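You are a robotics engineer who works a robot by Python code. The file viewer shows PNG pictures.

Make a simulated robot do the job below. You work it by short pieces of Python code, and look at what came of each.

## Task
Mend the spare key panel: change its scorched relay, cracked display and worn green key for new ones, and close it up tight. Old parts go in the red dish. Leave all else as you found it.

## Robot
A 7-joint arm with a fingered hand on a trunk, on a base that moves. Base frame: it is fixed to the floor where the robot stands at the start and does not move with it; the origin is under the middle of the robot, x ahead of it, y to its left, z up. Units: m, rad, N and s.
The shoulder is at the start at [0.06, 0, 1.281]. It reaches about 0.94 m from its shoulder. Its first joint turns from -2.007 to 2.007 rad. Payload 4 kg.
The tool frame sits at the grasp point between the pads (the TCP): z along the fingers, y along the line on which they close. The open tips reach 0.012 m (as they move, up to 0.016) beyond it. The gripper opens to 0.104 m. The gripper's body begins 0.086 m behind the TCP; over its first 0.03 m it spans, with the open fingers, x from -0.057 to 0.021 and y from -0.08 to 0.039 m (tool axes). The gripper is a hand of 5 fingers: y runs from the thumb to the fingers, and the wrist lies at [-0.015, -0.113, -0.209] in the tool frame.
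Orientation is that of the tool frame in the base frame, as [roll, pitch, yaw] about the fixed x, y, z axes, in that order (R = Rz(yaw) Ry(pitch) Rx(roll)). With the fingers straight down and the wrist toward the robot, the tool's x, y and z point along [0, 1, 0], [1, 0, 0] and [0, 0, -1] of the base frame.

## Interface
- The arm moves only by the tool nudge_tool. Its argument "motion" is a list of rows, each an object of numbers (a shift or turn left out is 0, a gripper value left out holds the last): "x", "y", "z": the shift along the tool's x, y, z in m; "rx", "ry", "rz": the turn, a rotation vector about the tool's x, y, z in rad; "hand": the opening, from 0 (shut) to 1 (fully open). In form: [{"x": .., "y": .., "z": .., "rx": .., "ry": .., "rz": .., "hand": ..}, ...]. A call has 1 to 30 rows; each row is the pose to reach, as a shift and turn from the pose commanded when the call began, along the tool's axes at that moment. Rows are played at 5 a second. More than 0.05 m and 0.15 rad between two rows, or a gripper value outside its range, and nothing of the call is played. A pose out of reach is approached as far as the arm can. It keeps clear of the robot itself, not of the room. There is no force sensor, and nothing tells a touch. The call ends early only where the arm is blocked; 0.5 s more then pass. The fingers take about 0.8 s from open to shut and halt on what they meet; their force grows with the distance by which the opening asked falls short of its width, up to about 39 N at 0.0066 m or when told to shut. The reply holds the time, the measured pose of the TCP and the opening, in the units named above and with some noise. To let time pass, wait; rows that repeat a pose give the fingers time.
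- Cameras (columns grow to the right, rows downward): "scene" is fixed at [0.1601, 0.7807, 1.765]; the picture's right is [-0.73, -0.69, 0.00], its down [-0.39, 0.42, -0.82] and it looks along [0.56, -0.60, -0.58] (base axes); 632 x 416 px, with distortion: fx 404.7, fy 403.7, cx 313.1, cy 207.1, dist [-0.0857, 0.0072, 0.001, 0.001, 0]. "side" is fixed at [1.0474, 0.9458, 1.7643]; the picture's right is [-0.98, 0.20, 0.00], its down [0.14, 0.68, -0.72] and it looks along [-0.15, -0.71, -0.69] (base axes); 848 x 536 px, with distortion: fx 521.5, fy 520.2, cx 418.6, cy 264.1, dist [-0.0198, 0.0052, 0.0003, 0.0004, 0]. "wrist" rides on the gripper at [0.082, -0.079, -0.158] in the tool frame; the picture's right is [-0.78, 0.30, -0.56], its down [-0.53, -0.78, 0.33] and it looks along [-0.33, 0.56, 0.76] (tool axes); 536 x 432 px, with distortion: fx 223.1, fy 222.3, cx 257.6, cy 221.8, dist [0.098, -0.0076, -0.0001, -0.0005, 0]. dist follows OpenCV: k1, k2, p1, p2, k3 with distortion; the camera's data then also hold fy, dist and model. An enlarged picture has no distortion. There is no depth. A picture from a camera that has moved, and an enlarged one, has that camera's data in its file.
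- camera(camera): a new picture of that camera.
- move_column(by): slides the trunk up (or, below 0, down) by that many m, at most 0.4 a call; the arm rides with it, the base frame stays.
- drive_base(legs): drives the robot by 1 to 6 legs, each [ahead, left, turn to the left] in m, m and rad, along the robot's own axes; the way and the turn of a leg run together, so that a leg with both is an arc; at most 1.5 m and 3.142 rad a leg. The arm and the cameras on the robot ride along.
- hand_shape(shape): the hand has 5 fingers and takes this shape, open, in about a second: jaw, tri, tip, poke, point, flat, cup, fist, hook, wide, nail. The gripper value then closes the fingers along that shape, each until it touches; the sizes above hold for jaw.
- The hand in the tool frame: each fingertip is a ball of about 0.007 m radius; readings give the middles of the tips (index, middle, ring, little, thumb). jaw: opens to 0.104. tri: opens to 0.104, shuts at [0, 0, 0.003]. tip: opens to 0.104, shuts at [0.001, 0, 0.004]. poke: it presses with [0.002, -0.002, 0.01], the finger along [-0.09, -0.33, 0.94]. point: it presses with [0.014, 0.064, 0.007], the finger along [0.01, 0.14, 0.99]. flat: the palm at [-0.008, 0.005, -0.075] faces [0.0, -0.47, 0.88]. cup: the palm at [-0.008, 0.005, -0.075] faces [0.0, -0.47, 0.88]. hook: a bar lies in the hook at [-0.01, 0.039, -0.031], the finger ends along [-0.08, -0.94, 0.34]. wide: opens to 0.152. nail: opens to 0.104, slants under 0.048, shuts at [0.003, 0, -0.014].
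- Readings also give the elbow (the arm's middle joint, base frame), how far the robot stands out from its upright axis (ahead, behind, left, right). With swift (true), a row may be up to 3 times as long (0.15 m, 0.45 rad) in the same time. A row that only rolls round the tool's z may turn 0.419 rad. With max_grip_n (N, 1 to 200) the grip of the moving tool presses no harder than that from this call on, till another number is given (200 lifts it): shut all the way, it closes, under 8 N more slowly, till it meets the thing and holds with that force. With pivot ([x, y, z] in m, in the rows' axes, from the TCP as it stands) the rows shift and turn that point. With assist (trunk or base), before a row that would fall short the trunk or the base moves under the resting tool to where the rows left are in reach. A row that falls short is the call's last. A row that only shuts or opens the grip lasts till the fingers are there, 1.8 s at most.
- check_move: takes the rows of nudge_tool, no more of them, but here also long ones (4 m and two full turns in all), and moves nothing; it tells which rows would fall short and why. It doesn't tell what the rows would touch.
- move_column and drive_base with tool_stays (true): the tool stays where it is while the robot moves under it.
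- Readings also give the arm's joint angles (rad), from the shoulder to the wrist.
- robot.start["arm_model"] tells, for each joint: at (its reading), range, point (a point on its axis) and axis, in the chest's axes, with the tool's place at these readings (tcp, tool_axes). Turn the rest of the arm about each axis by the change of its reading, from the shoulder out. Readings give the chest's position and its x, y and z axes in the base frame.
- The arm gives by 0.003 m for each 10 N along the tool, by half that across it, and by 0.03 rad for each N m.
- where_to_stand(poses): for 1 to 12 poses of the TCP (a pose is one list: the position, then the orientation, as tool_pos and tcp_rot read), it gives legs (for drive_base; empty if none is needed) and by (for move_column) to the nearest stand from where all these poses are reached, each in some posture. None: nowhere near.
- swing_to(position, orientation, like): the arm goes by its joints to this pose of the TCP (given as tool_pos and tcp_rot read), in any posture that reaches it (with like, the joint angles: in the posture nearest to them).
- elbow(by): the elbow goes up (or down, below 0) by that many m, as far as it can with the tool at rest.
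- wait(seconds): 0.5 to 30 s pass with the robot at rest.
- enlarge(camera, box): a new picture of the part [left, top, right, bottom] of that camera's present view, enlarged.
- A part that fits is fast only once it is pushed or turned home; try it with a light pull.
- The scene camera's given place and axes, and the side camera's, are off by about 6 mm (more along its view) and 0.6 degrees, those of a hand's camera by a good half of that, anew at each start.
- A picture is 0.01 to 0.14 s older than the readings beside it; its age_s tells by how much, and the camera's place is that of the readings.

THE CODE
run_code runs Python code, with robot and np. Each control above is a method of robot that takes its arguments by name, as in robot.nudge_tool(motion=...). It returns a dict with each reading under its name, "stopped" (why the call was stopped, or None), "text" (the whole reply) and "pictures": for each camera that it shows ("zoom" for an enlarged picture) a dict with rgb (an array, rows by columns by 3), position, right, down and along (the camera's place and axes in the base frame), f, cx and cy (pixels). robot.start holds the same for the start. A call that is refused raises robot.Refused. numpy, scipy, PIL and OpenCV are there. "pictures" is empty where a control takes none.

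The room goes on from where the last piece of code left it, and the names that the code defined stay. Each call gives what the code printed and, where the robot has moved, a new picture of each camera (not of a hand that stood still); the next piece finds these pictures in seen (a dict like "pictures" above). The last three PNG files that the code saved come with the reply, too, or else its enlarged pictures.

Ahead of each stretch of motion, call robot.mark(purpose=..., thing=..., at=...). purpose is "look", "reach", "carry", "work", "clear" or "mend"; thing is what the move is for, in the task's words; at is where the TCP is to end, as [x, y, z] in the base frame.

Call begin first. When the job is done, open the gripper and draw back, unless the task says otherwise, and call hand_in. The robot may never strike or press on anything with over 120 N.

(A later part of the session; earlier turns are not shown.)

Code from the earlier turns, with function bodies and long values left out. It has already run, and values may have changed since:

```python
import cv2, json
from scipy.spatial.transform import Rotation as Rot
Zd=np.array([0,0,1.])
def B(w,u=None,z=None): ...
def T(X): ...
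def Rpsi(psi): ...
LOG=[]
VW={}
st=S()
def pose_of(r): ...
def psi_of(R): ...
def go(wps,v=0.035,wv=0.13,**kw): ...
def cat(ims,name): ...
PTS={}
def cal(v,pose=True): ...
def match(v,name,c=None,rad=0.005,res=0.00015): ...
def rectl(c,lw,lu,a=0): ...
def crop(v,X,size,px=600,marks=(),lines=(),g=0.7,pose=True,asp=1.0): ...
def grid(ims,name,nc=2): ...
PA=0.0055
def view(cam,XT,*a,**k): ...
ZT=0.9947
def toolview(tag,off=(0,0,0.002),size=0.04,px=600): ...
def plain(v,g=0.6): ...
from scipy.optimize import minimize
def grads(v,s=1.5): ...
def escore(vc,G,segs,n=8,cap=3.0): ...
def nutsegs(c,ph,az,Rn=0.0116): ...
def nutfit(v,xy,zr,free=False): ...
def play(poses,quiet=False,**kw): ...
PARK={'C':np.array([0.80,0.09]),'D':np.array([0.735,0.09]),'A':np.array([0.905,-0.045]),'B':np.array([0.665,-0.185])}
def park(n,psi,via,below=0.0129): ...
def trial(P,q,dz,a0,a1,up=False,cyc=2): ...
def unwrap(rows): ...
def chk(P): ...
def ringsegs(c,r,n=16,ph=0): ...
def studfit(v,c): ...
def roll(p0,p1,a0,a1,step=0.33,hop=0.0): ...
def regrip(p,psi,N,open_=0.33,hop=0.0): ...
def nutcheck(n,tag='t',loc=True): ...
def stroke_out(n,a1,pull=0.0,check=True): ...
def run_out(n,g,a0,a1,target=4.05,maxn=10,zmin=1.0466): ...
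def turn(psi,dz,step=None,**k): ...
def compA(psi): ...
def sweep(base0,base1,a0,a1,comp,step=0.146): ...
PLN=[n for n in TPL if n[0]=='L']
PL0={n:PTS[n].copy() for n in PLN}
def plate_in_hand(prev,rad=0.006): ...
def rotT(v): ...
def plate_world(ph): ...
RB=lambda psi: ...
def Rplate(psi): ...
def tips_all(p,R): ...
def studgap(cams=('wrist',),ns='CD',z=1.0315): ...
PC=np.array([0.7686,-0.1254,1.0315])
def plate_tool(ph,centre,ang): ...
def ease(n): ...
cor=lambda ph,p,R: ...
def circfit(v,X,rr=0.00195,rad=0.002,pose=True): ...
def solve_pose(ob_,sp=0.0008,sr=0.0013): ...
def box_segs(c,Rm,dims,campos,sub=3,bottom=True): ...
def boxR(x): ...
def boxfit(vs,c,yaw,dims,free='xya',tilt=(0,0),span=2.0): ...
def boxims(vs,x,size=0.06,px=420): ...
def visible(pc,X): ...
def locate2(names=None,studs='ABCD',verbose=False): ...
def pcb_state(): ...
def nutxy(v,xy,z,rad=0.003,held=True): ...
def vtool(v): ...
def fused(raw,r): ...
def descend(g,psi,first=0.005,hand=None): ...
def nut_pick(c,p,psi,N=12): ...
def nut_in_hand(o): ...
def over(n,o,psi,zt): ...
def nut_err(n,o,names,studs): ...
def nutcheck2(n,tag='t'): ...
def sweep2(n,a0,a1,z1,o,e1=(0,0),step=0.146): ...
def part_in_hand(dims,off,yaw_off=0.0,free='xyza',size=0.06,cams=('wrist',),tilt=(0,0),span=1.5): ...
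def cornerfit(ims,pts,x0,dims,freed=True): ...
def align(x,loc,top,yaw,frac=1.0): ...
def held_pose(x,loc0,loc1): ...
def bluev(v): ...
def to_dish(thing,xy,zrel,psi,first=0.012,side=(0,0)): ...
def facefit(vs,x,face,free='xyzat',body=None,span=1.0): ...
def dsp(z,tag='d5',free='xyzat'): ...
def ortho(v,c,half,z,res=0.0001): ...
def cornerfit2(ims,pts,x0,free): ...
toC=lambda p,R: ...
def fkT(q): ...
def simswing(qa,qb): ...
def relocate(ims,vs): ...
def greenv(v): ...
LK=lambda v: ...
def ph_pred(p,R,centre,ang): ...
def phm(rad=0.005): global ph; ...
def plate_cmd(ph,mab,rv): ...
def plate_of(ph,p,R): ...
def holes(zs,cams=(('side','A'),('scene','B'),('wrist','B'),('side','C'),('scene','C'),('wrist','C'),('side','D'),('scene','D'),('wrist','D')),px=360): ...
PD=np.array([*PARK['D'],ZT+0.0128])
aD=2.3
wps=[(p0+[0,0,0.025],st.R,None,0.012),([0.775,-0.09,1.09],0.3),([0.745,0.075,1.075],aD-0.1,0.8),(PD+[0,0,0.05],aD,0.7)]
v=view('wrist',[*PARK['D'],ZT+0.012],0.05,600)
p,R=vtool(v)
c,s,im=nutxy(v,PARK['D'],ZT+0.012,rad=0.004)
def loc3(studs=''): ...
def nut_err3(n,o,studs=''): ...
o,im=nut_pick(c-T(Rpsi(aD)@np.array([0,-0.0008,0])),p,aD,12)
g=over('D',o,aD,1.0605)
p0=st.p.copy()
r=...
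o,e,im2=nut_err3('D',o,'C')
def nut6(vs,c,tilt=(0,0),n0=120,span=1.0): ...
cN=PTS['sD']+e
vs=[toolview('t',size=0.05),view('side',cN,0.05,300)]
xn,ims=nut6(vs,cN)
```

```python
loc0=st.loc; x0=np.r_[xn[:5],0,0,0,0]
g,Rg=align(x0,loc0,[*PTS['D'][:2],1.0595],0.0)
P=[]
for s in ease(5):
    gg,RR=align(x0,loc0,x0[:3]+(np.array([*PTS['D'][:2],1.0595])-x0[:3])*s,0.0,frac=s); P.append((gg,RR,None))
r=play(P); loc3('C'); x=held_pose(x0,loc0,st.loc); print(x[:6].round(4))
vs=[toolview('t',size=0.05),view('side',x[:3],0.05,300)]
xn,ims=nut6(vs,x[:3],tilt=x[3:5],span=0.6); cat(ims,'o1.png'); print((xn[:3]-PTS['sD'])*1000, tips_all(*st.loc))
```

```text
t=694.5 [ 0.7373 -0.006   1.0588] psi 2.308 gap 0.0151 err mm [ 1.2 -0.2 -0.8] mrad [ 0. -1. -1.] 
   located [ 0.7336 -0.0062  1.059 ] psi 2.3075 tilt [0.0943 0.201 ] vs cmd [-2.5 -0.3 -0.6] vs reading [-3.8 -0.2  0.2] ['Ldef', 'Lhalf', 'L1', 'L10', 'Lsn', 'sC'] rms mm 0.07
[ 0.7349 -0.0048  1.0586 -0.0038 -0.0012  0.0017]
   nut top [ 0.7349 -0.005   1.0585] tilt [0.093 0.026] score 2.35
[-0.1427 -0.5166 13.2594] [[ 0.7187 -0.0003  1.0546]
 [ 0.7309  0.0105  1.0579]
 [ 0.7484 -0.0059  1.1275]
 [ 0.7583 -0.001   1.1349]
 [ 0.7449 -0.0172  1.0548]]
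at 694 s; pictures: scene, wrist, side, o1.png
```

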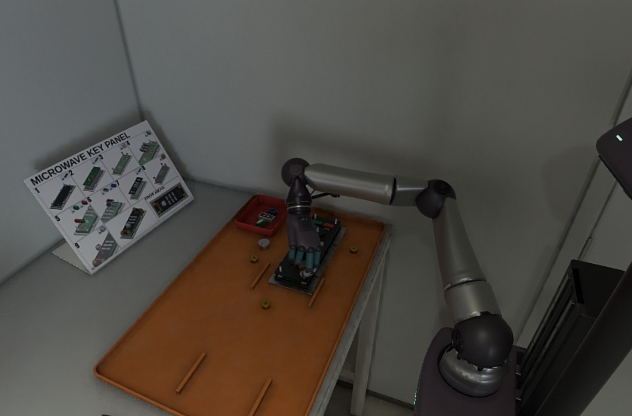

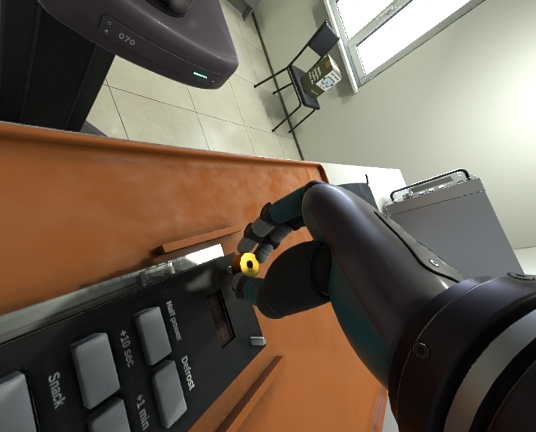

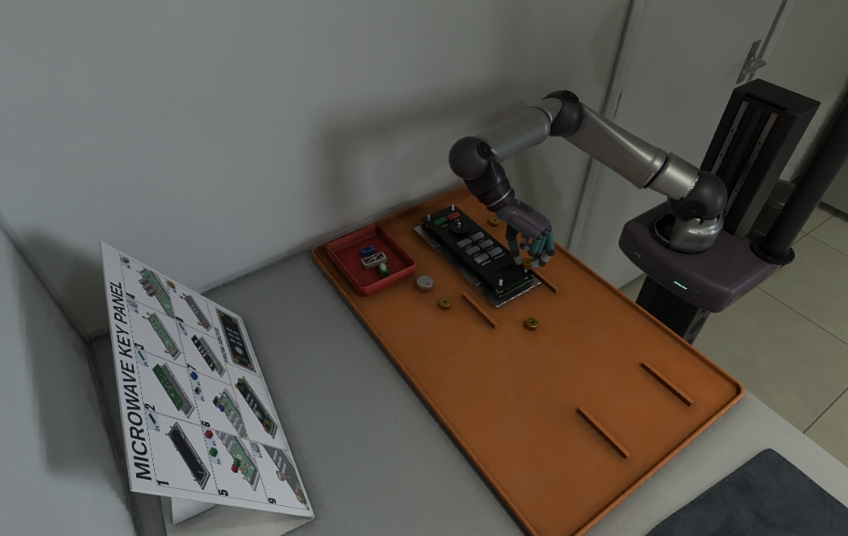

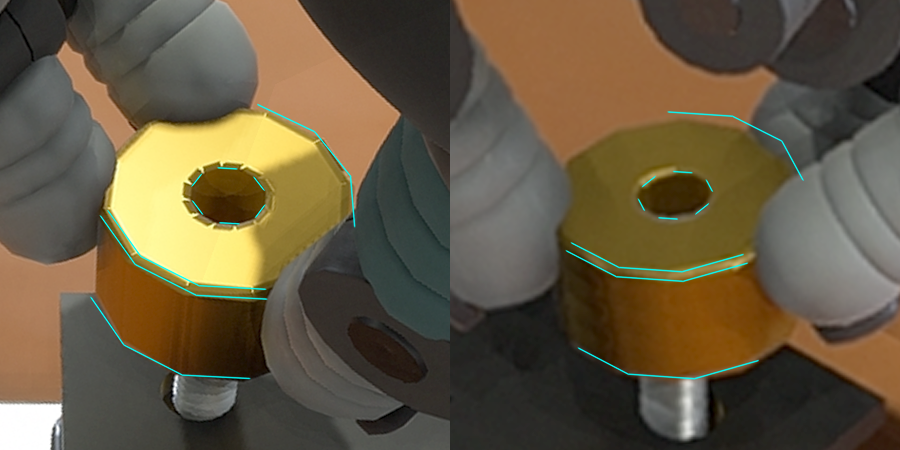

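```python
g=st.p.copy()
r=go([(g-[0,0,0.002],st.R,None,0.001),(g-[0,0,0.0095],st.R,None,0.0022)]); loc3('C'); x=held_pose(x0,loc0,st.loc); print(x[:6].round(4))
vs=[toolview('t',size=0.05),view('side',x[:3],0.05,300)]
xn,ims=nut6(vs,x[:3],tilt=x[3:5],span=0.6); cat(ims,'o1.png'); print((xn[:3]-PTS['sD'])*1000)
```

```text
t=696.0 [ 0.7361 -0.0057  1.0494] psi 2.306 gap 0.0146 err mm [-0.   0.1 -0.7] mrad [-3. -3. -3.] 
   located [ 0.7337 -0.0062  1.0492] psi 2.3067 tilt [0.0946 0.1983] vs cmd [-2.4 -0.4 -0.9] vs reading [-2.3 -0.5 -0.2] ['Ldef', 'Lhalf', 'L1', 'L10', 'Lsn', 'sC'] rms mm 0.09
[ 0.7351 -0.0048  1.0488 -0.0064 -0.0014  0.001 ]
   nut top [ 0.7351 -0.0054  1.0484] tilt [0.045 0.02 ] score 2.31
[ 0.0663 -0.9561  3.2372]
at 696 s; pictures: scene, wrist, side, o1.png
```

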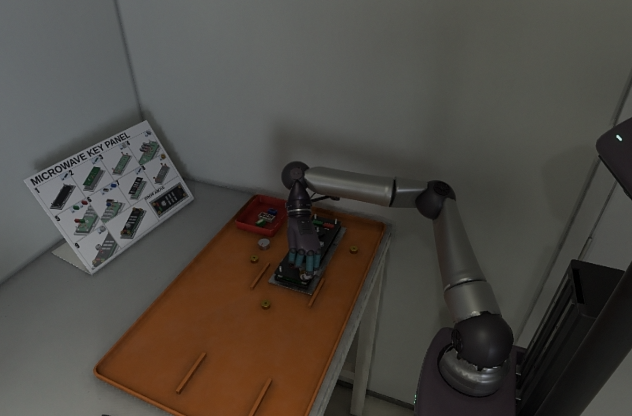

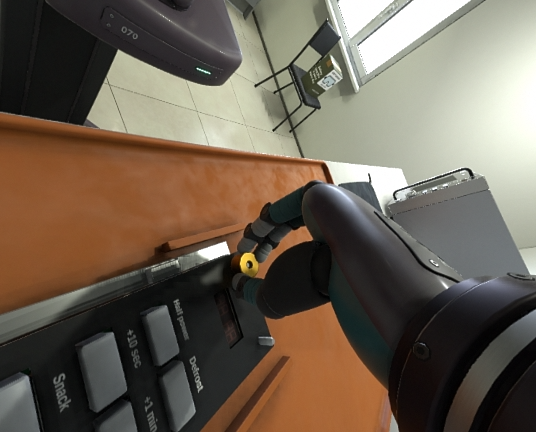

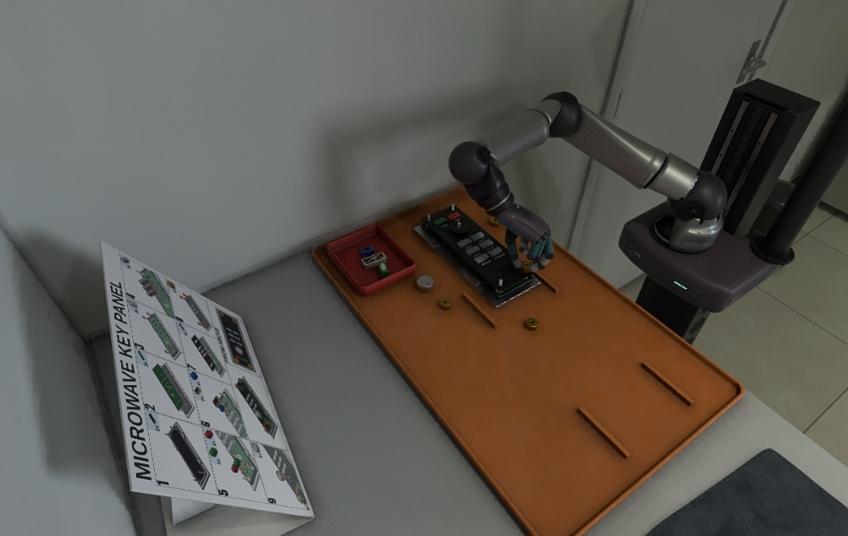

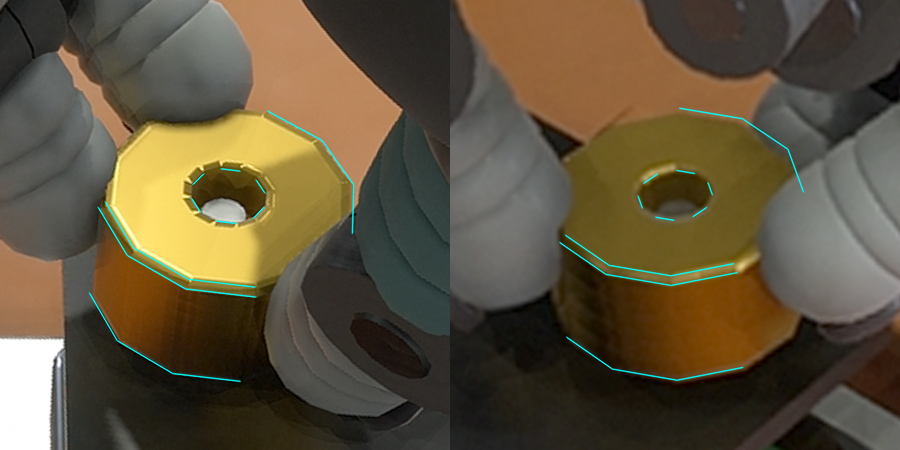

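```python
robot.mark(purpose='work',thing='thumb nut',at=B([*PTS['D'][:2],1.044]).tolist())
play([(st.p-[0,0,0.0007],st.R,0.33)],quiet=True)
gD=np.array([PTS['D'][0]+0.0013,PTS['D'][1]+0.0001,1.0473])
r=go([(gD,2.35)],quiet=True); st.psi=2.35
r=play([(st.p,st.R,0.0)],max_grip_n=12)
def nchk(n,loc=True):
    if loc: loc3('')
    v=toolview('t'); c,ph_,s,sg=nutfit(v,PTS[n][:2],(1.040,1.052)); X,s2=studfit(v,c); p,R=vtool(v)
    st.nut=dict(c=c,ph=ph_,rel=(c[2]-X[2])*1000+2.07,s2=s2,s=s,hand=R.T@B(c-p))
    print('   nut top z %.4f (%.2f turns) phase %.1f score %.2f | by stud %.2f (%.2f) | in hand'%(c[2],(c[2]-1.0431)*1000,np.degrees(ph_),s,st.nut['rel'],s2),(st.nut['hand']*1000).round(1))
    return crop(v,c,0.035,350,lines=list(sg))
ims=[nchk('D')]
turn(-2.35,-0.0012); ims.append(nchk('D')); cat(ims,'o1.png')
```

```text
t=700.4 [ 0.737  -0.0033  1.046 ] psi 2.349 gap 0.0149 err mm [ 0.7  1.  -1.3] mrad [-3.  1. -1.] 
   located [ 0.7345 -0.0042  1.0461] psi 2.3477 tilt [-0.0013 -0.0027] vs cmd [-1.8  0.1 -1.2] vs reading [-2.5 -0.9  0.1] ['Ldef', 'Lhalf', 'L1', 'L10', 'Lsn'] rms mm 0.02
   nut top z 1.0461 (2.98 turns) phase 10.5 score 0.78 | by stud 3.89 (0.99) | in hand [-0.2 -0.5  0. ]
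t=706.9 [ 0.7366 -0.0029  1.047 ] psi -2.347 gap 0.0144 err mm [0.3 1.4 0.9] mrad [-2. -3.  3.] 
   located [ 0.7351 -0.0051  1.0457] psi -2.3459 tilt [ 0.0022 -0.001 ] vs cmd [-1.2 -0.7 -0.4] vs reading [-1.5 -2.2 -1.3] ['Ldef', 'Lhalf', 'L1', 'L10', 'Ldr', 'Lsn', 'Lsta', 'Lsto'] rms mm 0.02
   nut top z 1.0449 (1.79 turns) phase 14.0 score 0.62 | by stud 1.49 (0.81) | in hand [-0.5 -0.4  0.8]
at 707 s; pictures: scene, wrist, side, o1.png
```

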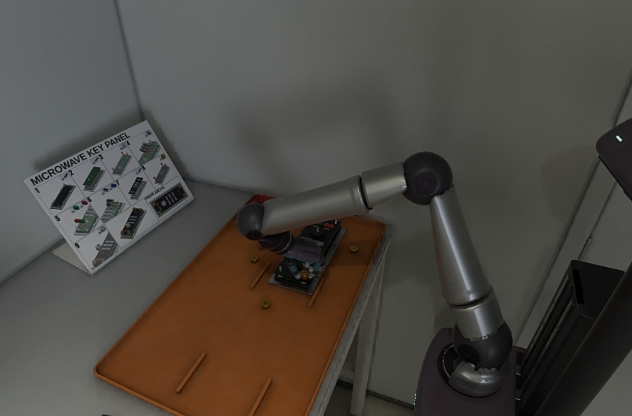

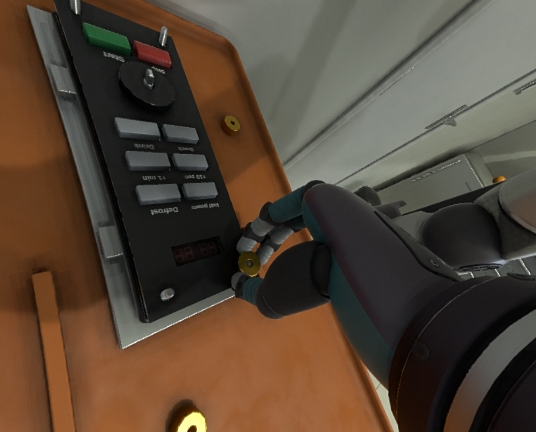

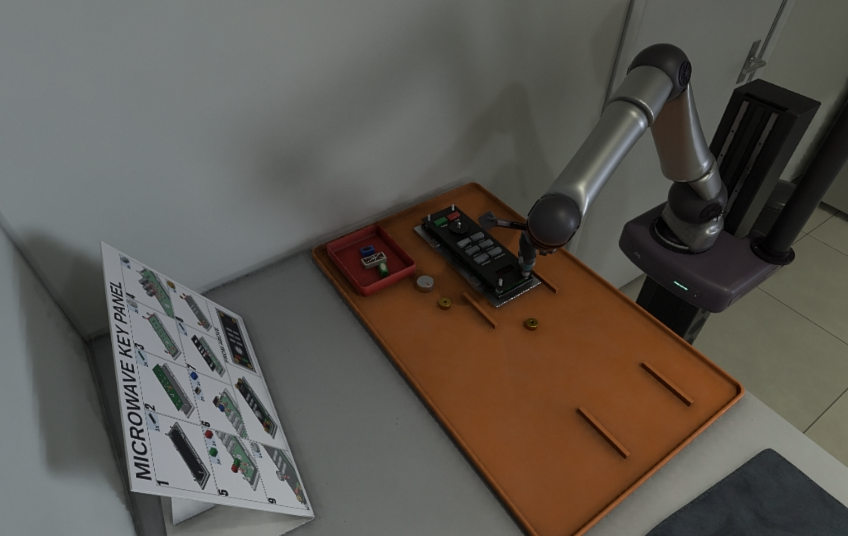

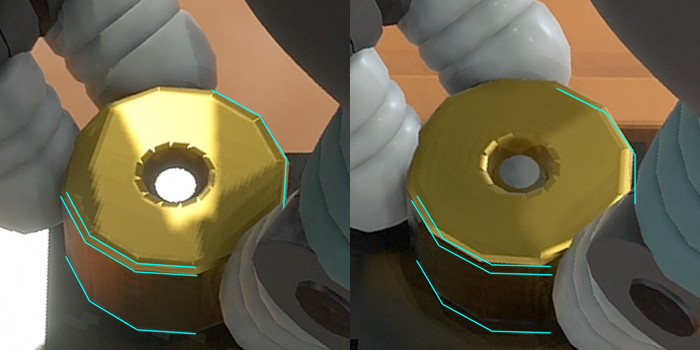

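```python
def nchk2(n,v=None,z=None,quiet=False):
    v=v or toolview('t'); z=z or st.p[2]-0.0005; vc=cal(v); cp=T(vc['position']); p,R=vtool(v)
    c,s,_=nutxy(v,p,z,rad=0.004)
    az=np.arctan2(cp[1]-c[1],cp[0]-c[0]); t=np.array([-np.sin(az),np.cos(az),0]); G=grads(v,1.5)
    def sg(x):
        cc=c+[x[0]*1e-3,x[1]*1e-3,0]; a=x[2]*0.1
        S=ringsegs(cc-[0,0,0.0002],0.0114,12,a); m=(S.mean(1)-cc); rel=(np.arctan2(m[:,1],m[:,0])-az+np.pi)%(2*np.pi)-np.pi
        return np.r_[nutsegs(cc,a,az),ringsegs(cc,0.0040,12,a),S[(rel<-1.3)&(rel>-1.9)|(abs(rel)>2.95)]]
    b=min((-escore(vc,G,sg((i,j,a))),i,j,a) for i in (-.3,0,.3) for j in (-.3,0,.3) for a in np.arange(0,5.23,0.26))
    o=minimize(lambda x:-escore(vc,G,sg(x)),b[1:],method='Nelder-Mead',options=dict(initial_simplex=np.array(b[1:])+np.r_[np.zeros((1,3)),np.eye(3)*0.12],xatol=0.01))
    S=sg(o.x); c=c+[o.x[0]*1e-3,o.x[1]*1e-3,0]; ph_=(o.x[2]*0.1)%(np.pi/6); s=-o.fun
    X=lambda x:c+t*x[1]*1e-3+Zd*x[0]*1e-3
    f=lambda x:-escore(vc,G,ringsegs(X(x),0.00195),n=3,cap=6)
    b=min((f((a,b_)),a,b_) for a in np.arange(-2.4,2.8,0.15) for b_ in (-0.3,0,0.3))
    o=minimize(f,b[1:],method='Nelder-Mead',options=dict(initial_simplex=np.array(b[1:])+np.r_[np.zeros((1,2)),np.eye(2)*0.12],xatol=0.01))
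    rel=2.07-o.x[0]; zt=1.0431+rel*1e-3; ct=cp+(c-cp)*(zt-cp[2])/(c[2]-cp[2])
    st.nut=dict(c=ct,ph=ph_,rel=rel,s2=-o.fun,s=s)
    if not quiet: print('   nut: %.2f turns from tight (%.2f), phase %.1f (%.2f)'%(rel,-o.fun,np.degrees(ph_),s))
    return crop(v,c,0.035,350,lines=list(S)+list(ringsegs(X(o.x),0.00195)))
im=nchk2('D'); print(st.nut); cat([im],'o1.png')
```

```text
nut: 3.11 turns from tight (0.80), phase 13.1 (0.77)
{'c': array([ 0.7349, -0.005 ,  1.0462]), 'ph': np.float64(0.2283040888315084), 'rel': np.float64(3.1101532745361333), 's2': np.float64(0.7997768580814599), 's': np.float64(0.7699491813021714)}
at 707 s; pictures: o1.png
```

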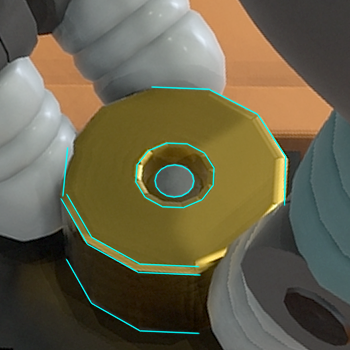

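```python
def run_in(n,g,a0,a1,rel,zmin,maxn=8,stop=0.05,N=12,hop=0.0,zoff=0.0012):
    ims=[]; da=(a0-a1)/(2*np.pi)
    for i in range(maxn):
        if rel-da<stop: break
        top=1.0431+0.001*rel
        regrip([g[0],g[1],max(zmin,top+zoff)],a0,N,hop=hop)
        r=turn(a1,-0.001*da,quiet=True); ims.append(nchk2(n)); new=st.nut['rel']; print('   t=%.0f'%r['clock'],'expected %.2f'%(rel-da),'tips',(np.array(r['fingertips'])[[0,1,4]]*1000).round(1).tolist(),r['stopped'] or '')
        ok=abs(new-(rel-da))<0.3; rel=0.5*(new+rel-da) if ok else new
        if not ok or r['stopped']: break
    if ims: grid(ims,'o1.png',min(4,len(ims)))
    return rel
rel=run_in('D',gD,2.35,-2.35,3.12,1.0452); print(rel)
```

```text
nut: 2.47 turns from tight (0.87), phase 11.6 (0.75)
   t=720 expected 2.37 tips [[8.2, 13.7, 4.2], [-10.1, 14.3, 4.4], [0.2, -15.2, 2.6]] 
   nut: 1.61 turns from tight (0.59), phase 13.6 (0.69)
   t=733 expected 1.67 tips [[9.0, 15.0, 4.0], [-8.5, 14.2, 3.3], [1.5, -16.1, 2.6]] 
   nut: 0.90 turns from tight (0.64), phase 18.2 (0.66)
   t=746 expected 0.89 tips [[7.7, 14.6, 4.2], [-8.8, 13.2, 3.1], [-0.9, -15.5, 1.9]] 
   nut: 0.28 turns from tight (0.73), phase 27.2 (0.64)
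   t=758 expected 0.15 tips [[8.7, 13.8, 3.2], [-7.9, 13.6, 4.4], [1.3, -15.7, 3.0]] 
0.21317786339934786
at 758 s; pictures: scene, wrist, side, o1.png
```

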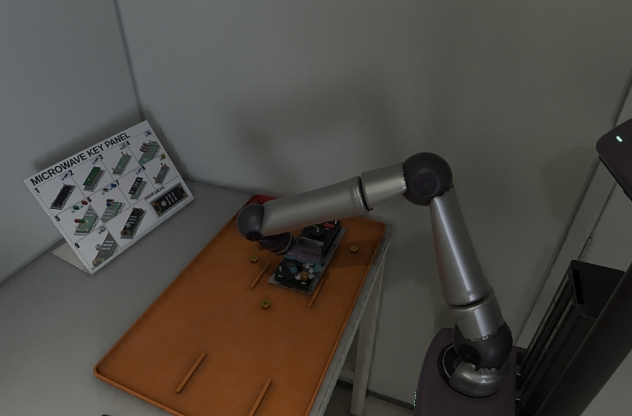

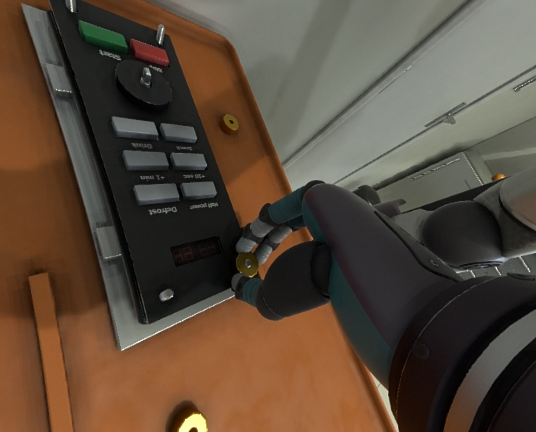

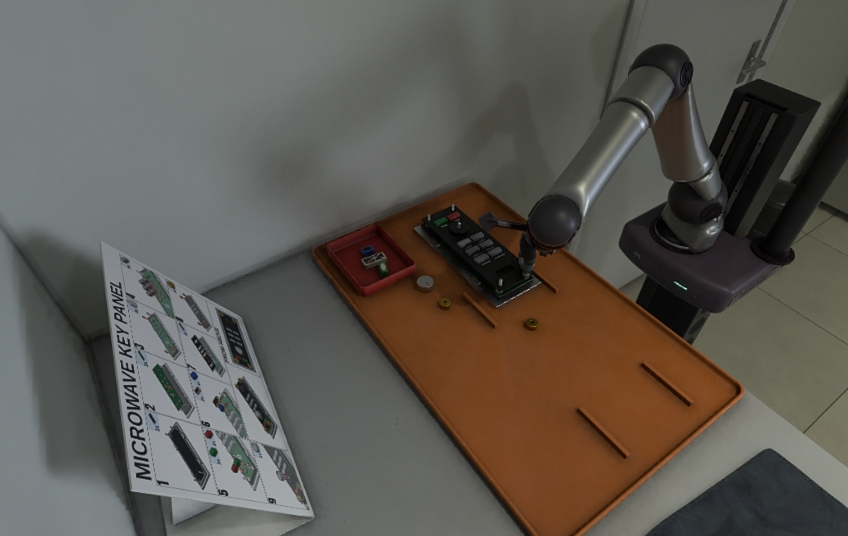

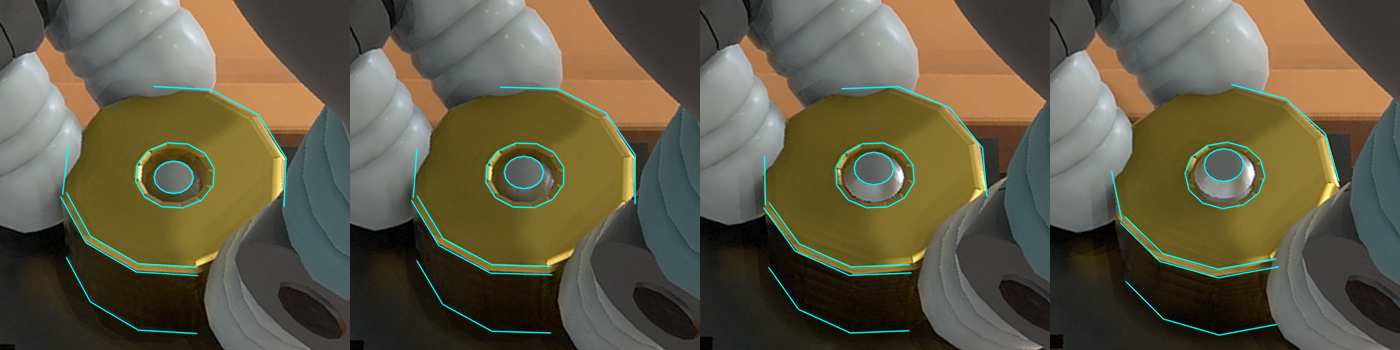

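```python
regrip([gD[0],gD[1],1.0450],0.4,24)
ims=[nchk2('D')]
r=turn(-1.43,-0.0002,step=0.15); ims.append(nchk2('D')); print((np.array(r['fingertips'])[[0,1,4]]*1000).round(1).tolist())
r=turn(-1.69,0,step=0.13); ims.append(nchk2('D')); print((np.array(r['fingertips'])[[0,1,4]]*1000).round(1).tolist())
cat(ims,'o1.png')
```

```text
nut: 0.45 turns from tight (0.65), phase 26.4 (0.67)
t=767.8 [ 0.7359 -0.0012  1.045 ] psi -1.427 gap 0.0134 err mm [-0.4  3.1  0.2] mrad [-1. -4.  3.] 
   nut: 0.34 turns from tight (0.73), phase 16.6 (0.52)
[[7.9, 13.9, 3.2], [-9.8, 11.9, 3.8], [-1.0, -15.4, 3.1]]
t=768.9 [ 0.7359 -0.0008  1.045 ] psi -1.690 gap 0.0133 err mm [-0.5  3.5  0.2] mrad [-2.  2.  0.] 
   nut: -0.01 turns from tight (0.64), phase 1.2 (0.53)
[[9.2, 14.0, 3.0], [-10.3, 10.7, 4.7], [-1.5, -14.8, 2.4]]
at 769 s; pictures: scene, wrist, side, o1.png
```

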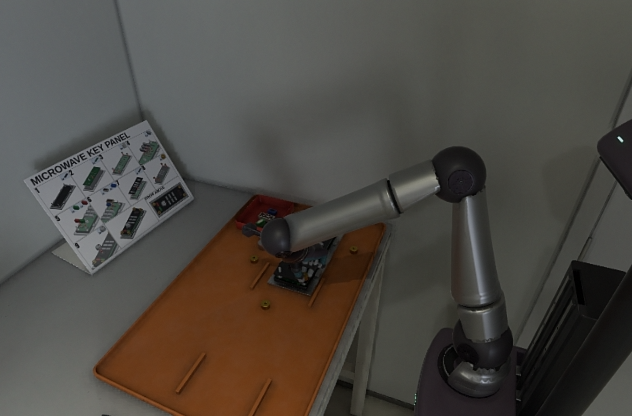

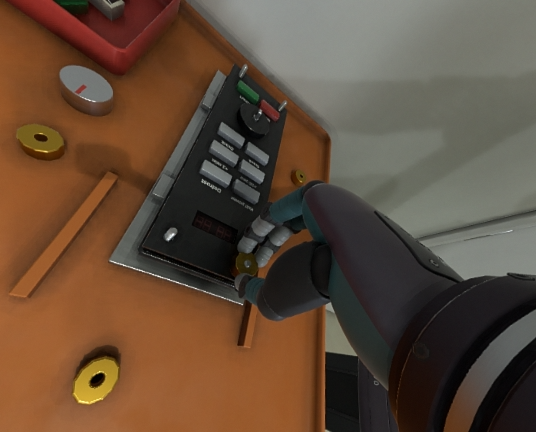

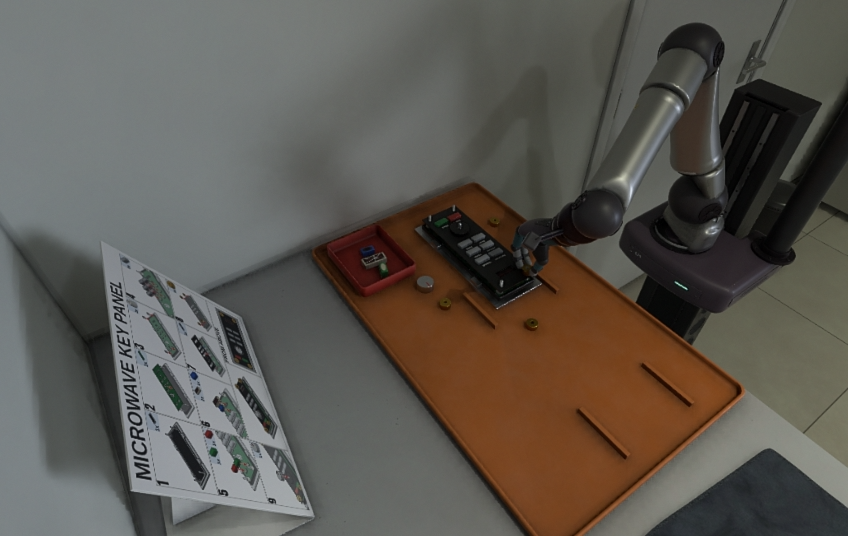

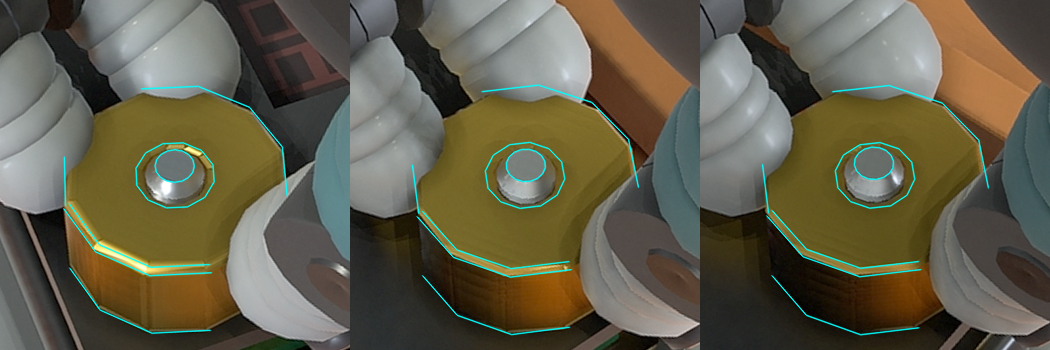

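```python
def tighten(n,amin,step=0.2618,dxy=(0,0)):
    ims=[]; prev=st.nut['ph']; out_=[]
    while st.psi-step>=amin-1e-6:
        a=st.psi-step; r=play([(st.p+[dxy[0]/2,dxy[1]/2,0],Rpsi(st.psi-step/2),None),(st.p+[dxy[0],dxy[1],0],Rpsi(a),None)],quiet=True); st.psi=a
        ims.append(nchk2(n)); d=np.degrees((prev-st.nut['ph']+np.radians(7))%(np.pi/6))-7; prev=st.nut['ph']; out_.append(d)
        print('   psi %.2f followed %.1f deg'%(a,d),'err',((pose_of(r)[0]-st.p)*1000).round(1),(np.array(r['fingertips'])[[0,1,4]]*1000).round(1).tolist())
        if d<4: break
    if ims: cat(ims,'o1.png')
    return out_
tighten('D',-2.48,dxy=(0,-0.0005))
```

```text
nut: 0.05 turns from tight (0.63), phase 18.0 (0.51)
   psi -1.95 followed 13.2 deg err [-0.9  4.4 -0.4] [[9.2, 14.0, 3.0], [-10.3, 10.7, 4.7], [-1.1, -15.4, 3.2]]
   nut: 0.09 turns from tight (0.69), phase 4.7 (0.60)
   psi -2.21 followed 13.3 deg err [-0.7  5.2 -0.5] [[9.2, 14.0, 3.0], [-10.3, 10.7, 4.7], [-1.1, -15.4, 3.2]]
   nut: -0.12 turns from tight (0.72), phase 14.0 (0.68)
   psi -2.48 followed 20.6 deg err [-0.2  5.6 -0.4] [[8.3, 13.4, 2.8], [-10.3, 10.7, 4.7], [-1.1, -15.6, 1.7]]
at 772 s; pictures: scene, wrist, side, o1.png
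```

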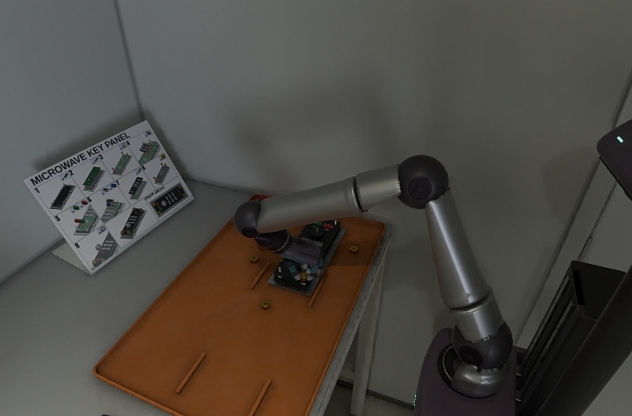

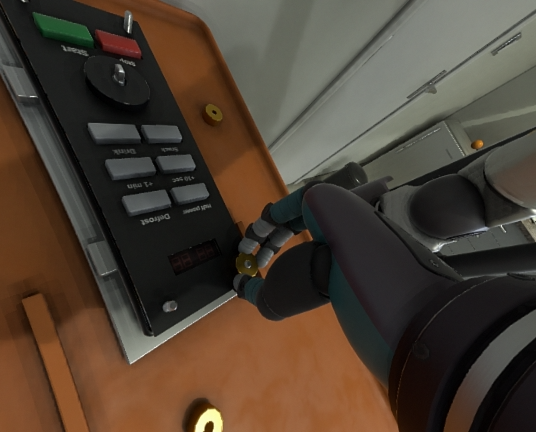

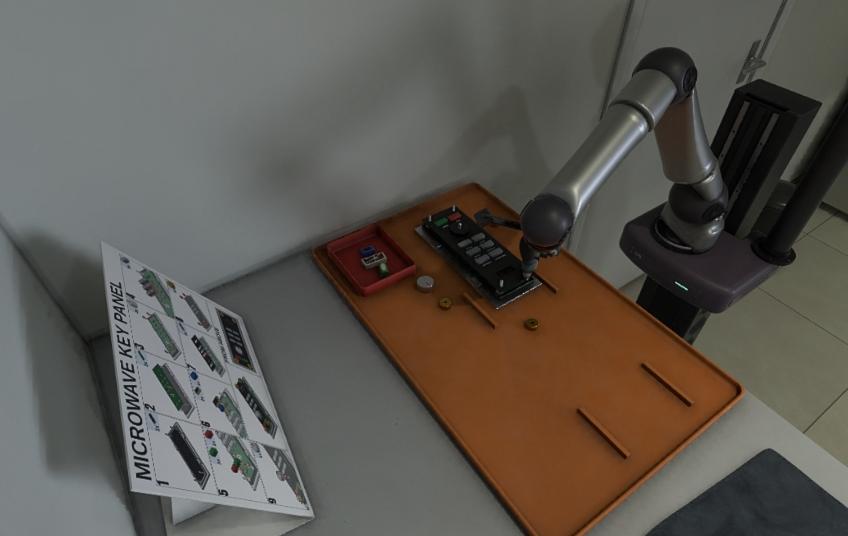

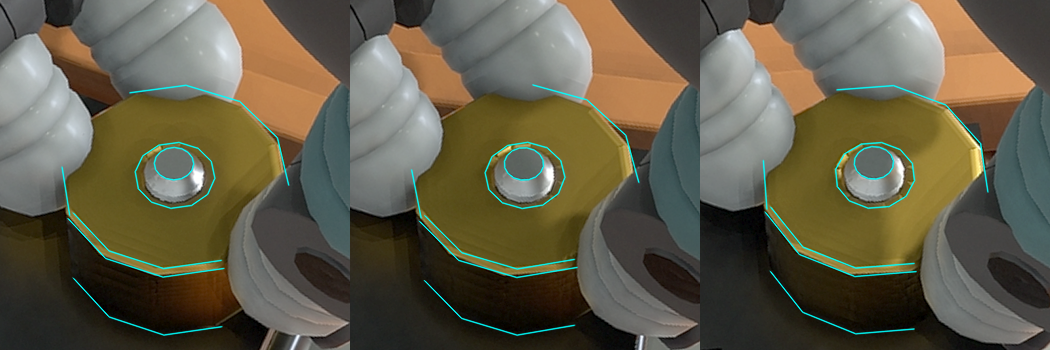

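```python
def panel_shift(verbose=True):
    A_=[];b_=[]
    for cam in ('scene','side'):
        for n in PLN:
            v_=view(cam,PTS[n],0.06,300); X,s_=match(v_,n,PTS[n],rad=0.008)
            if X is not None and s_>0.82:
                d=X-PL0[n]; q=PL0[n]-PC; A_+=[[1,0,-q[1]],[0,1,q[0]]]; b_+=[d[0],d[1]]
                if verbose: print(cam,n,(d*1000).round(1)[:2],round(s_,2))
    x=np.linalg.lstsq(np.array(A_),np.array(b_),rcond=None)[0]; print('   plate shift mm',(x[:2]*1000).round(2),'turn mrad %.1f'%(x[2]*1000),'n',len(b_)//2); return x
sh=panel_shift()
X=np.array([0.7686,-0.1254,1.01])
cat([crop(view('side',X,0.38,900),X,0.36,800,lines=[rectl(PC,0.092,0.268,PA)]),crop(view('wrist',X,0.38,900),X,0.36,800)],'o1.png')
```

```text
scene Lsta [-0.6  2.6] 0.85
scene Lsto [-0.6  2.9] 0.93
side Ldef [-0.4  2.9] 0.98
side Lhalf [-0.2  3. ] 0.97
side L1 [-0.3  3. ] 0.98
side L10 [-0.2  3.1] 0.97
side Ldr [-0.5  3. ] 0.99
side Lsn [-0.4  3.1] 0.97
side Lsta [-0.6  2.9] 0.86
side Lsto [-0.6  3. ] 0.93
   plate shift mm [-0.4   2.95] turn mrad -2.4 n 10
at 772 s; pictures: o1.png
```

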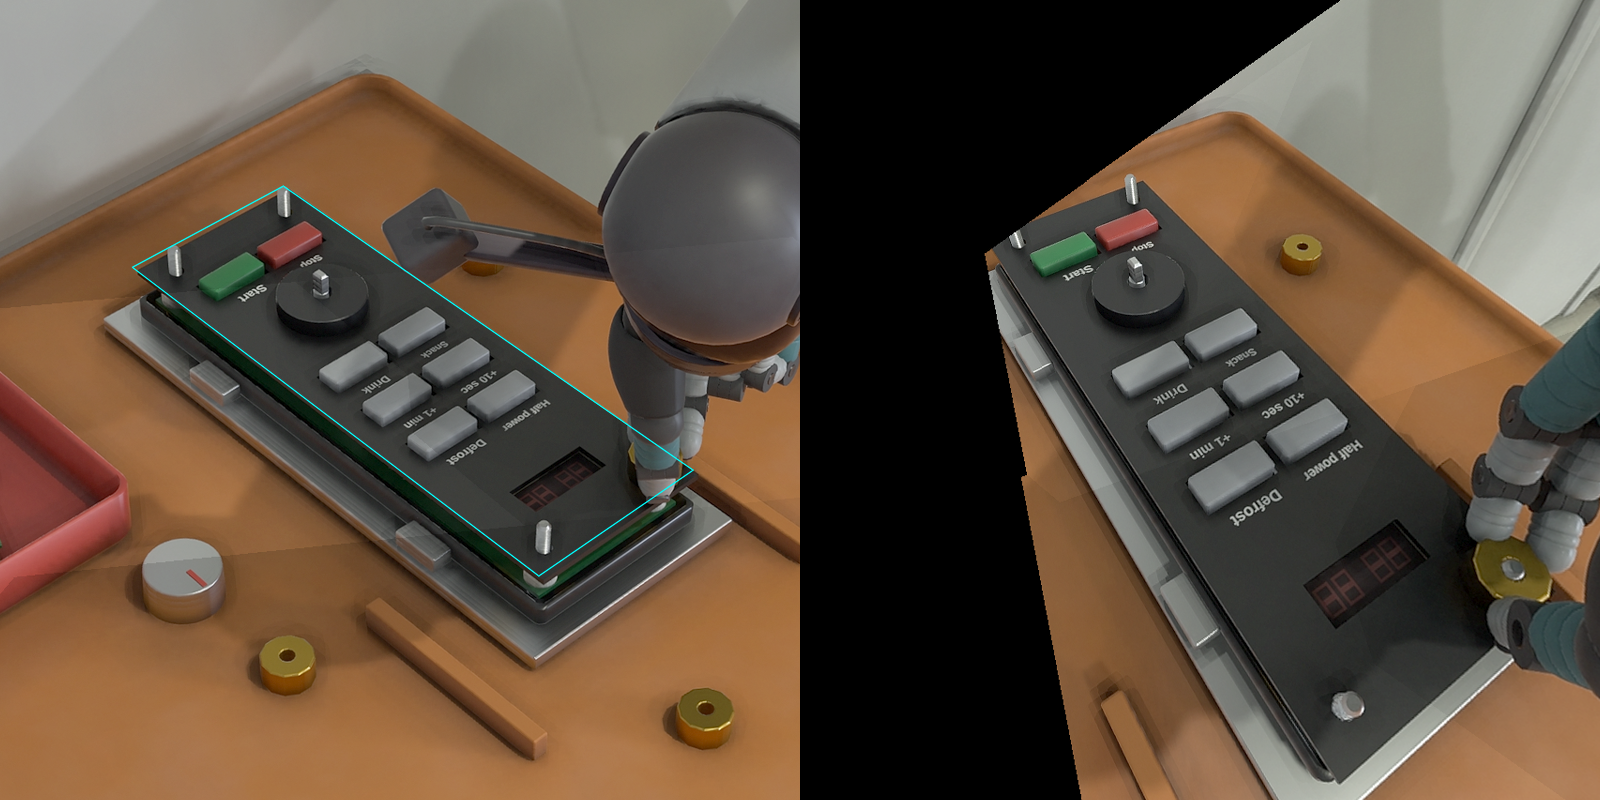

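```python
def shift_between(v0,X,half=0.02,z=None):
    v1=view(v0['cam'],X,0.12,500); z=z or X[2]
    a=cv2.cvtColor(ortho(v0,X,(half,half),z,0.0002),cv2.COLOR_RGB2GRAY).astype(np.float32); b=cv2.cvtColor(ortho(v1,X,(half+0.008,half+0.008),z,0.0002),cv2.COLOR_RGB2GRAY).astype(np.float32)
    m=cv2.matchTemplate(b,a,cv2.TM_CCOEFF_NORMED); i,j=np.unravel_index(m.argmax(),m.shape); return np.array([i-(m.shape[0]-1)/2,j-(m.shape[1]-1)/2])*0.2,round(float(m.max()),2)
print(shift_between(VW['prsi'],[0.605,0.385,1.005]))
print(shift_between(VW['prsi'],[0.605,0.25,1.005]))
print(shift_between(VW['rimsi'],[0.825,0.02,0.999],half=0.012))
for l in LOG[-14:]: print(l['clock'],l['joint angles'],pose_of(l)[0],round(psi_of(pose_of(l)[1]),2),l['robot x, y, heading'],l['chest position'])
```

```text
(array([0.2, 0.8]), 1.0)
(array([0.2, 0.6]), 1.0)
(array([0.6, 3.2]), 0.67)
713.2 [0.955, 1.086, 1.45, 1.286, -0.478, 1.869, -1.934] [ 0.7365 -0.0054  1.0467] 2.34 [0.2076, 0.1581, 0.377] [0.2088, 0.1613, 1.0838]
719.8 [0.41, 0.578, 0.648, 1.47, -0.667, 1.784, 2.66] [ 0.7371 -0.0019  1.046 ] -2.35 [0.2076, 0.1581, 0.377] [0.2084, 0.1618, 1.0843]
726.1 [0.96, 1.114, 1.485, 1.288, -0.504, 1.88, -1.918] [ 0.7369 -0.005   1.0469] 2.35 [0.2076, 0.1581, 0.377] [0.2104, 0.1616, 1.0847]
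732.7 [0.414, 0.579, 0.649, 1.47, -0.663, 1.785, 2.66] [ 0.7368 -0.0029  1.0447] -2.35 [0.2076, 0.1581, 0.377] [0.2105, 0.1617, 1.0845]
739.0 [0.956, 1.103, 1.471, 1.288, -0.492, 1.874, -1.929] [ 0.7371 -0.0029  1.0449] 2.35 [0.2075, 0.1581, 0.377] [0.209, 0.1616, 1.0835]
745.6 [0.414, 0.578, 0.648, 1.471, -0.663, 1.78, 2.66] [ 0.7357 -0.0041  1.0459] -2.35 [0.2075, 0.1581, 0.379] [0.2081, 0.1625, 1.0848]
751.6 [0.956, 1.103, 1.468, 1.29, -0.492, 1.876, -1.925] [ 0.7359 -0.0045  1.0459] 2.35 [0.2076, 0.1581, 0.377] [0.2102, 0.1617, 1.0844]
758.3 [0.4, 0.572, 0.632, 1.475, -0.66, 1.777, 2.66] [ 0.7355 -0.0039  1.0455] -2.35 [0.2076, 0.1581, 0.377] [0.21, 0.1621, 1.0849]
763.3 [1.517, 0.422, 1.358, 1.962, -0.04, 0.559, -0.663] [ 0.7364 -0.004   1.0451] 0.4 [0.2076, 0.1581, 0.377] [0.2086, 0.161, 1.0859]
767.8 [0.557, 0.323, 0.773, 1.833, -0.923, 1.279, 2.0] [ 0.7359 -0.0012  1.045 ] -1.43 [0.2075, 0.1581, 0.377] [0.2091, 0.1628, 1.0839]
768.9 [0.471, 0.405, 0.716, 1.728, -0.869, 1.463, 2.19] [ 0.7359 -0.0008  1.045 ] -1.69 [0.2076, 0.1581, 0.377] [0.2095, 0.163, 1.0839]
769.9 [0.431, 0.48, 0.688, 1.625, -0.799, 1.609, 2.375] [ 0.7355 -0.0004  1.0444] -1.95 [0.2075, 0.1581, 0.379] [0.2095, 0.1632, 1.084]
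770.8 [0.389, 0.539, 0.627, 1.52, -0.698, 1.721, 2.55] [ 0.7357 -0.0002  1.0443] -2.21 [0.2075, 0.1582, 0.379] [0.2091, 0.1627, 1.0858]
771.8 [0.339, 0.578, 0.524, 1.431, -0.569, 1.794, 2.71] [ 0.7361 -0.0002  1.0444] -2.47 [0.2076, 0.1582, 0.379] [0.2093, 0.163, 1.0859]
at 772 s; pictures: 4344_zoom.png, 4345_zoom.png, 4347_zoom.png
```

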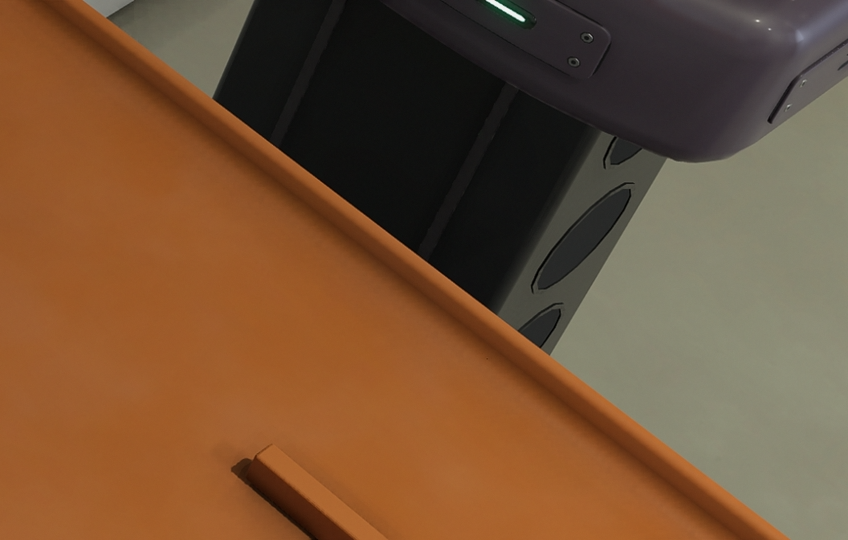

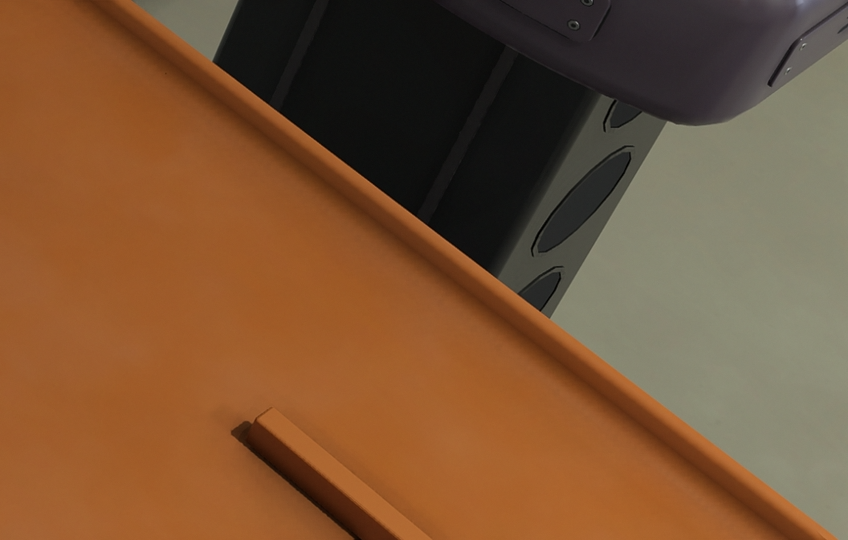

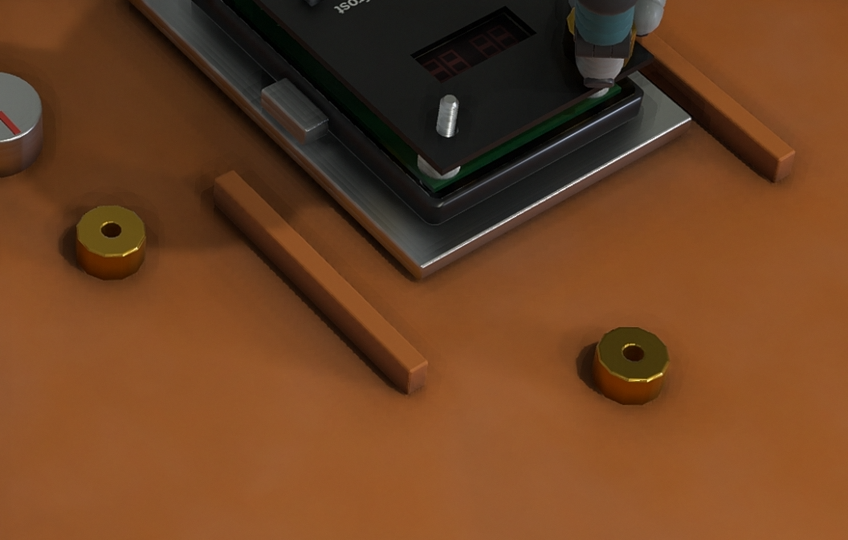

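```python
ims=[]
for v0,X in ((VW['prsi'],[0.615,0.40,1.005]),(VW['prsi'],[0.70,0.372,1.0]),(VW['rimsc'],[0.845,-0.01,1.0])):
    v1=view(v0['cam'],X,0.12,500)
    ims+=[crop(v,X,0.07,400,marks=[X],g=0.6) for v in (v0,v1)]
grid([ims[i] for i in (0,2,4,1,3,5)],'o1.png',3)
```

```text
at 772 s; pictures: o1.png
```

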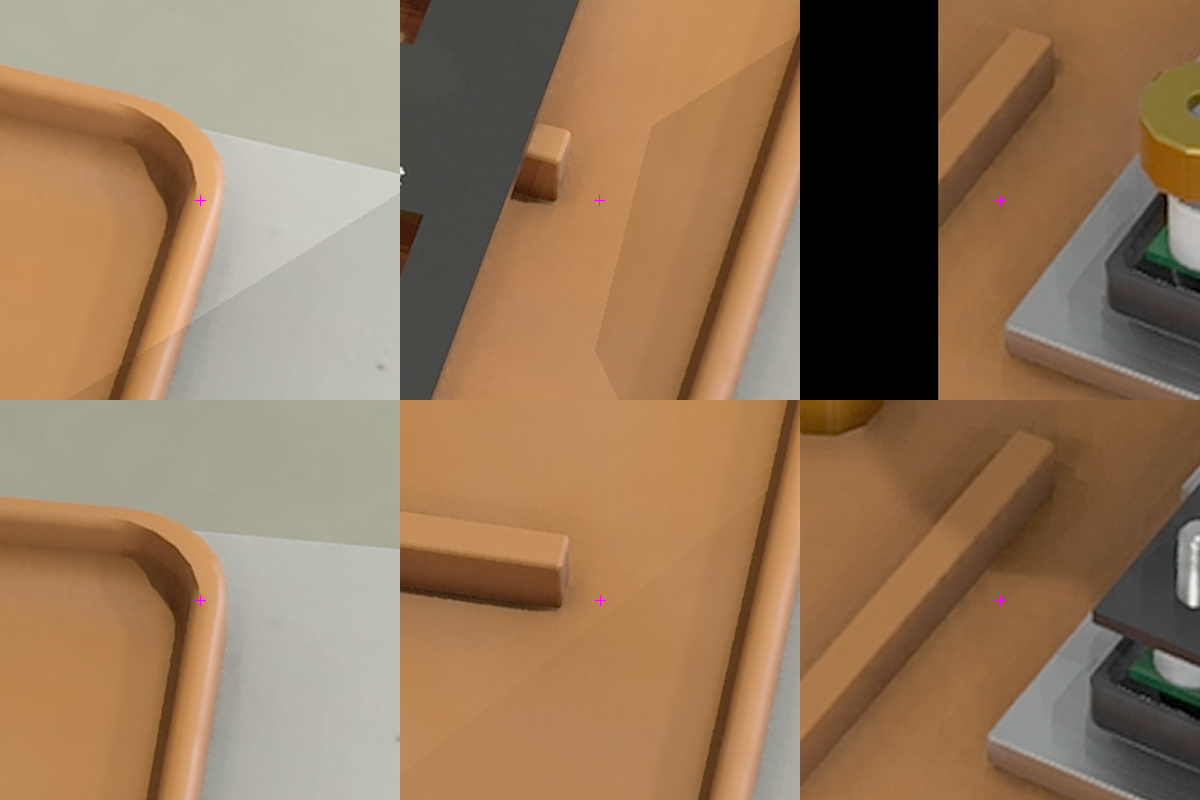

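```python
PTS0={k:np.array(PTS[k],float).copy() for k in list('ABCD')+['s'+n for n in 'ABCD']}
def update_panel(sh=None,verbose=False):
    global SH
    SH=panel_shift(verbose) if sh is None else sh
    mv=lambda q,off:np.array(q)+np.array([SH[0]+off-SH[2]*(q[1]-PC[1]),SH[1]+SH[2]*(q[0]-PC[0]),0])
    for n in PLN: PTS[n]=mv(PL0[n],0)
    for k in PTS0: PTS[k]=mv(PTS0[k],0.00065)
    return mv
update_panel(sh); print(PTS['sD']); loc3('ABC'); nchk2('D'); print(st.nut['c'])
```

```text
[ 0.7356 -0.0014  1.0452]
   located [ 0.7344 -0.0017  1.0443] psi -2.4702 tilt [ 0.0021 -0.0004] vs cmd [-2.   4.1 -0.5] vs reading [-1.7 -1.5 -0.1] ['Ldef', 'Lhalf', 'L1', 'L10', 'Ldr', 'Lsn', 'Lsta', 'Lsto', 'sB', 'sC'] rms mm 0.05
   nut: -0.09 turns from tight (0.71), phase 14.5 (0.68)
[ 0.7353 -0.0014  1.043 ]
at 772 s; pictures: 4375_zoom.png, 4377_zoom.png, 4380_zoom.png
```

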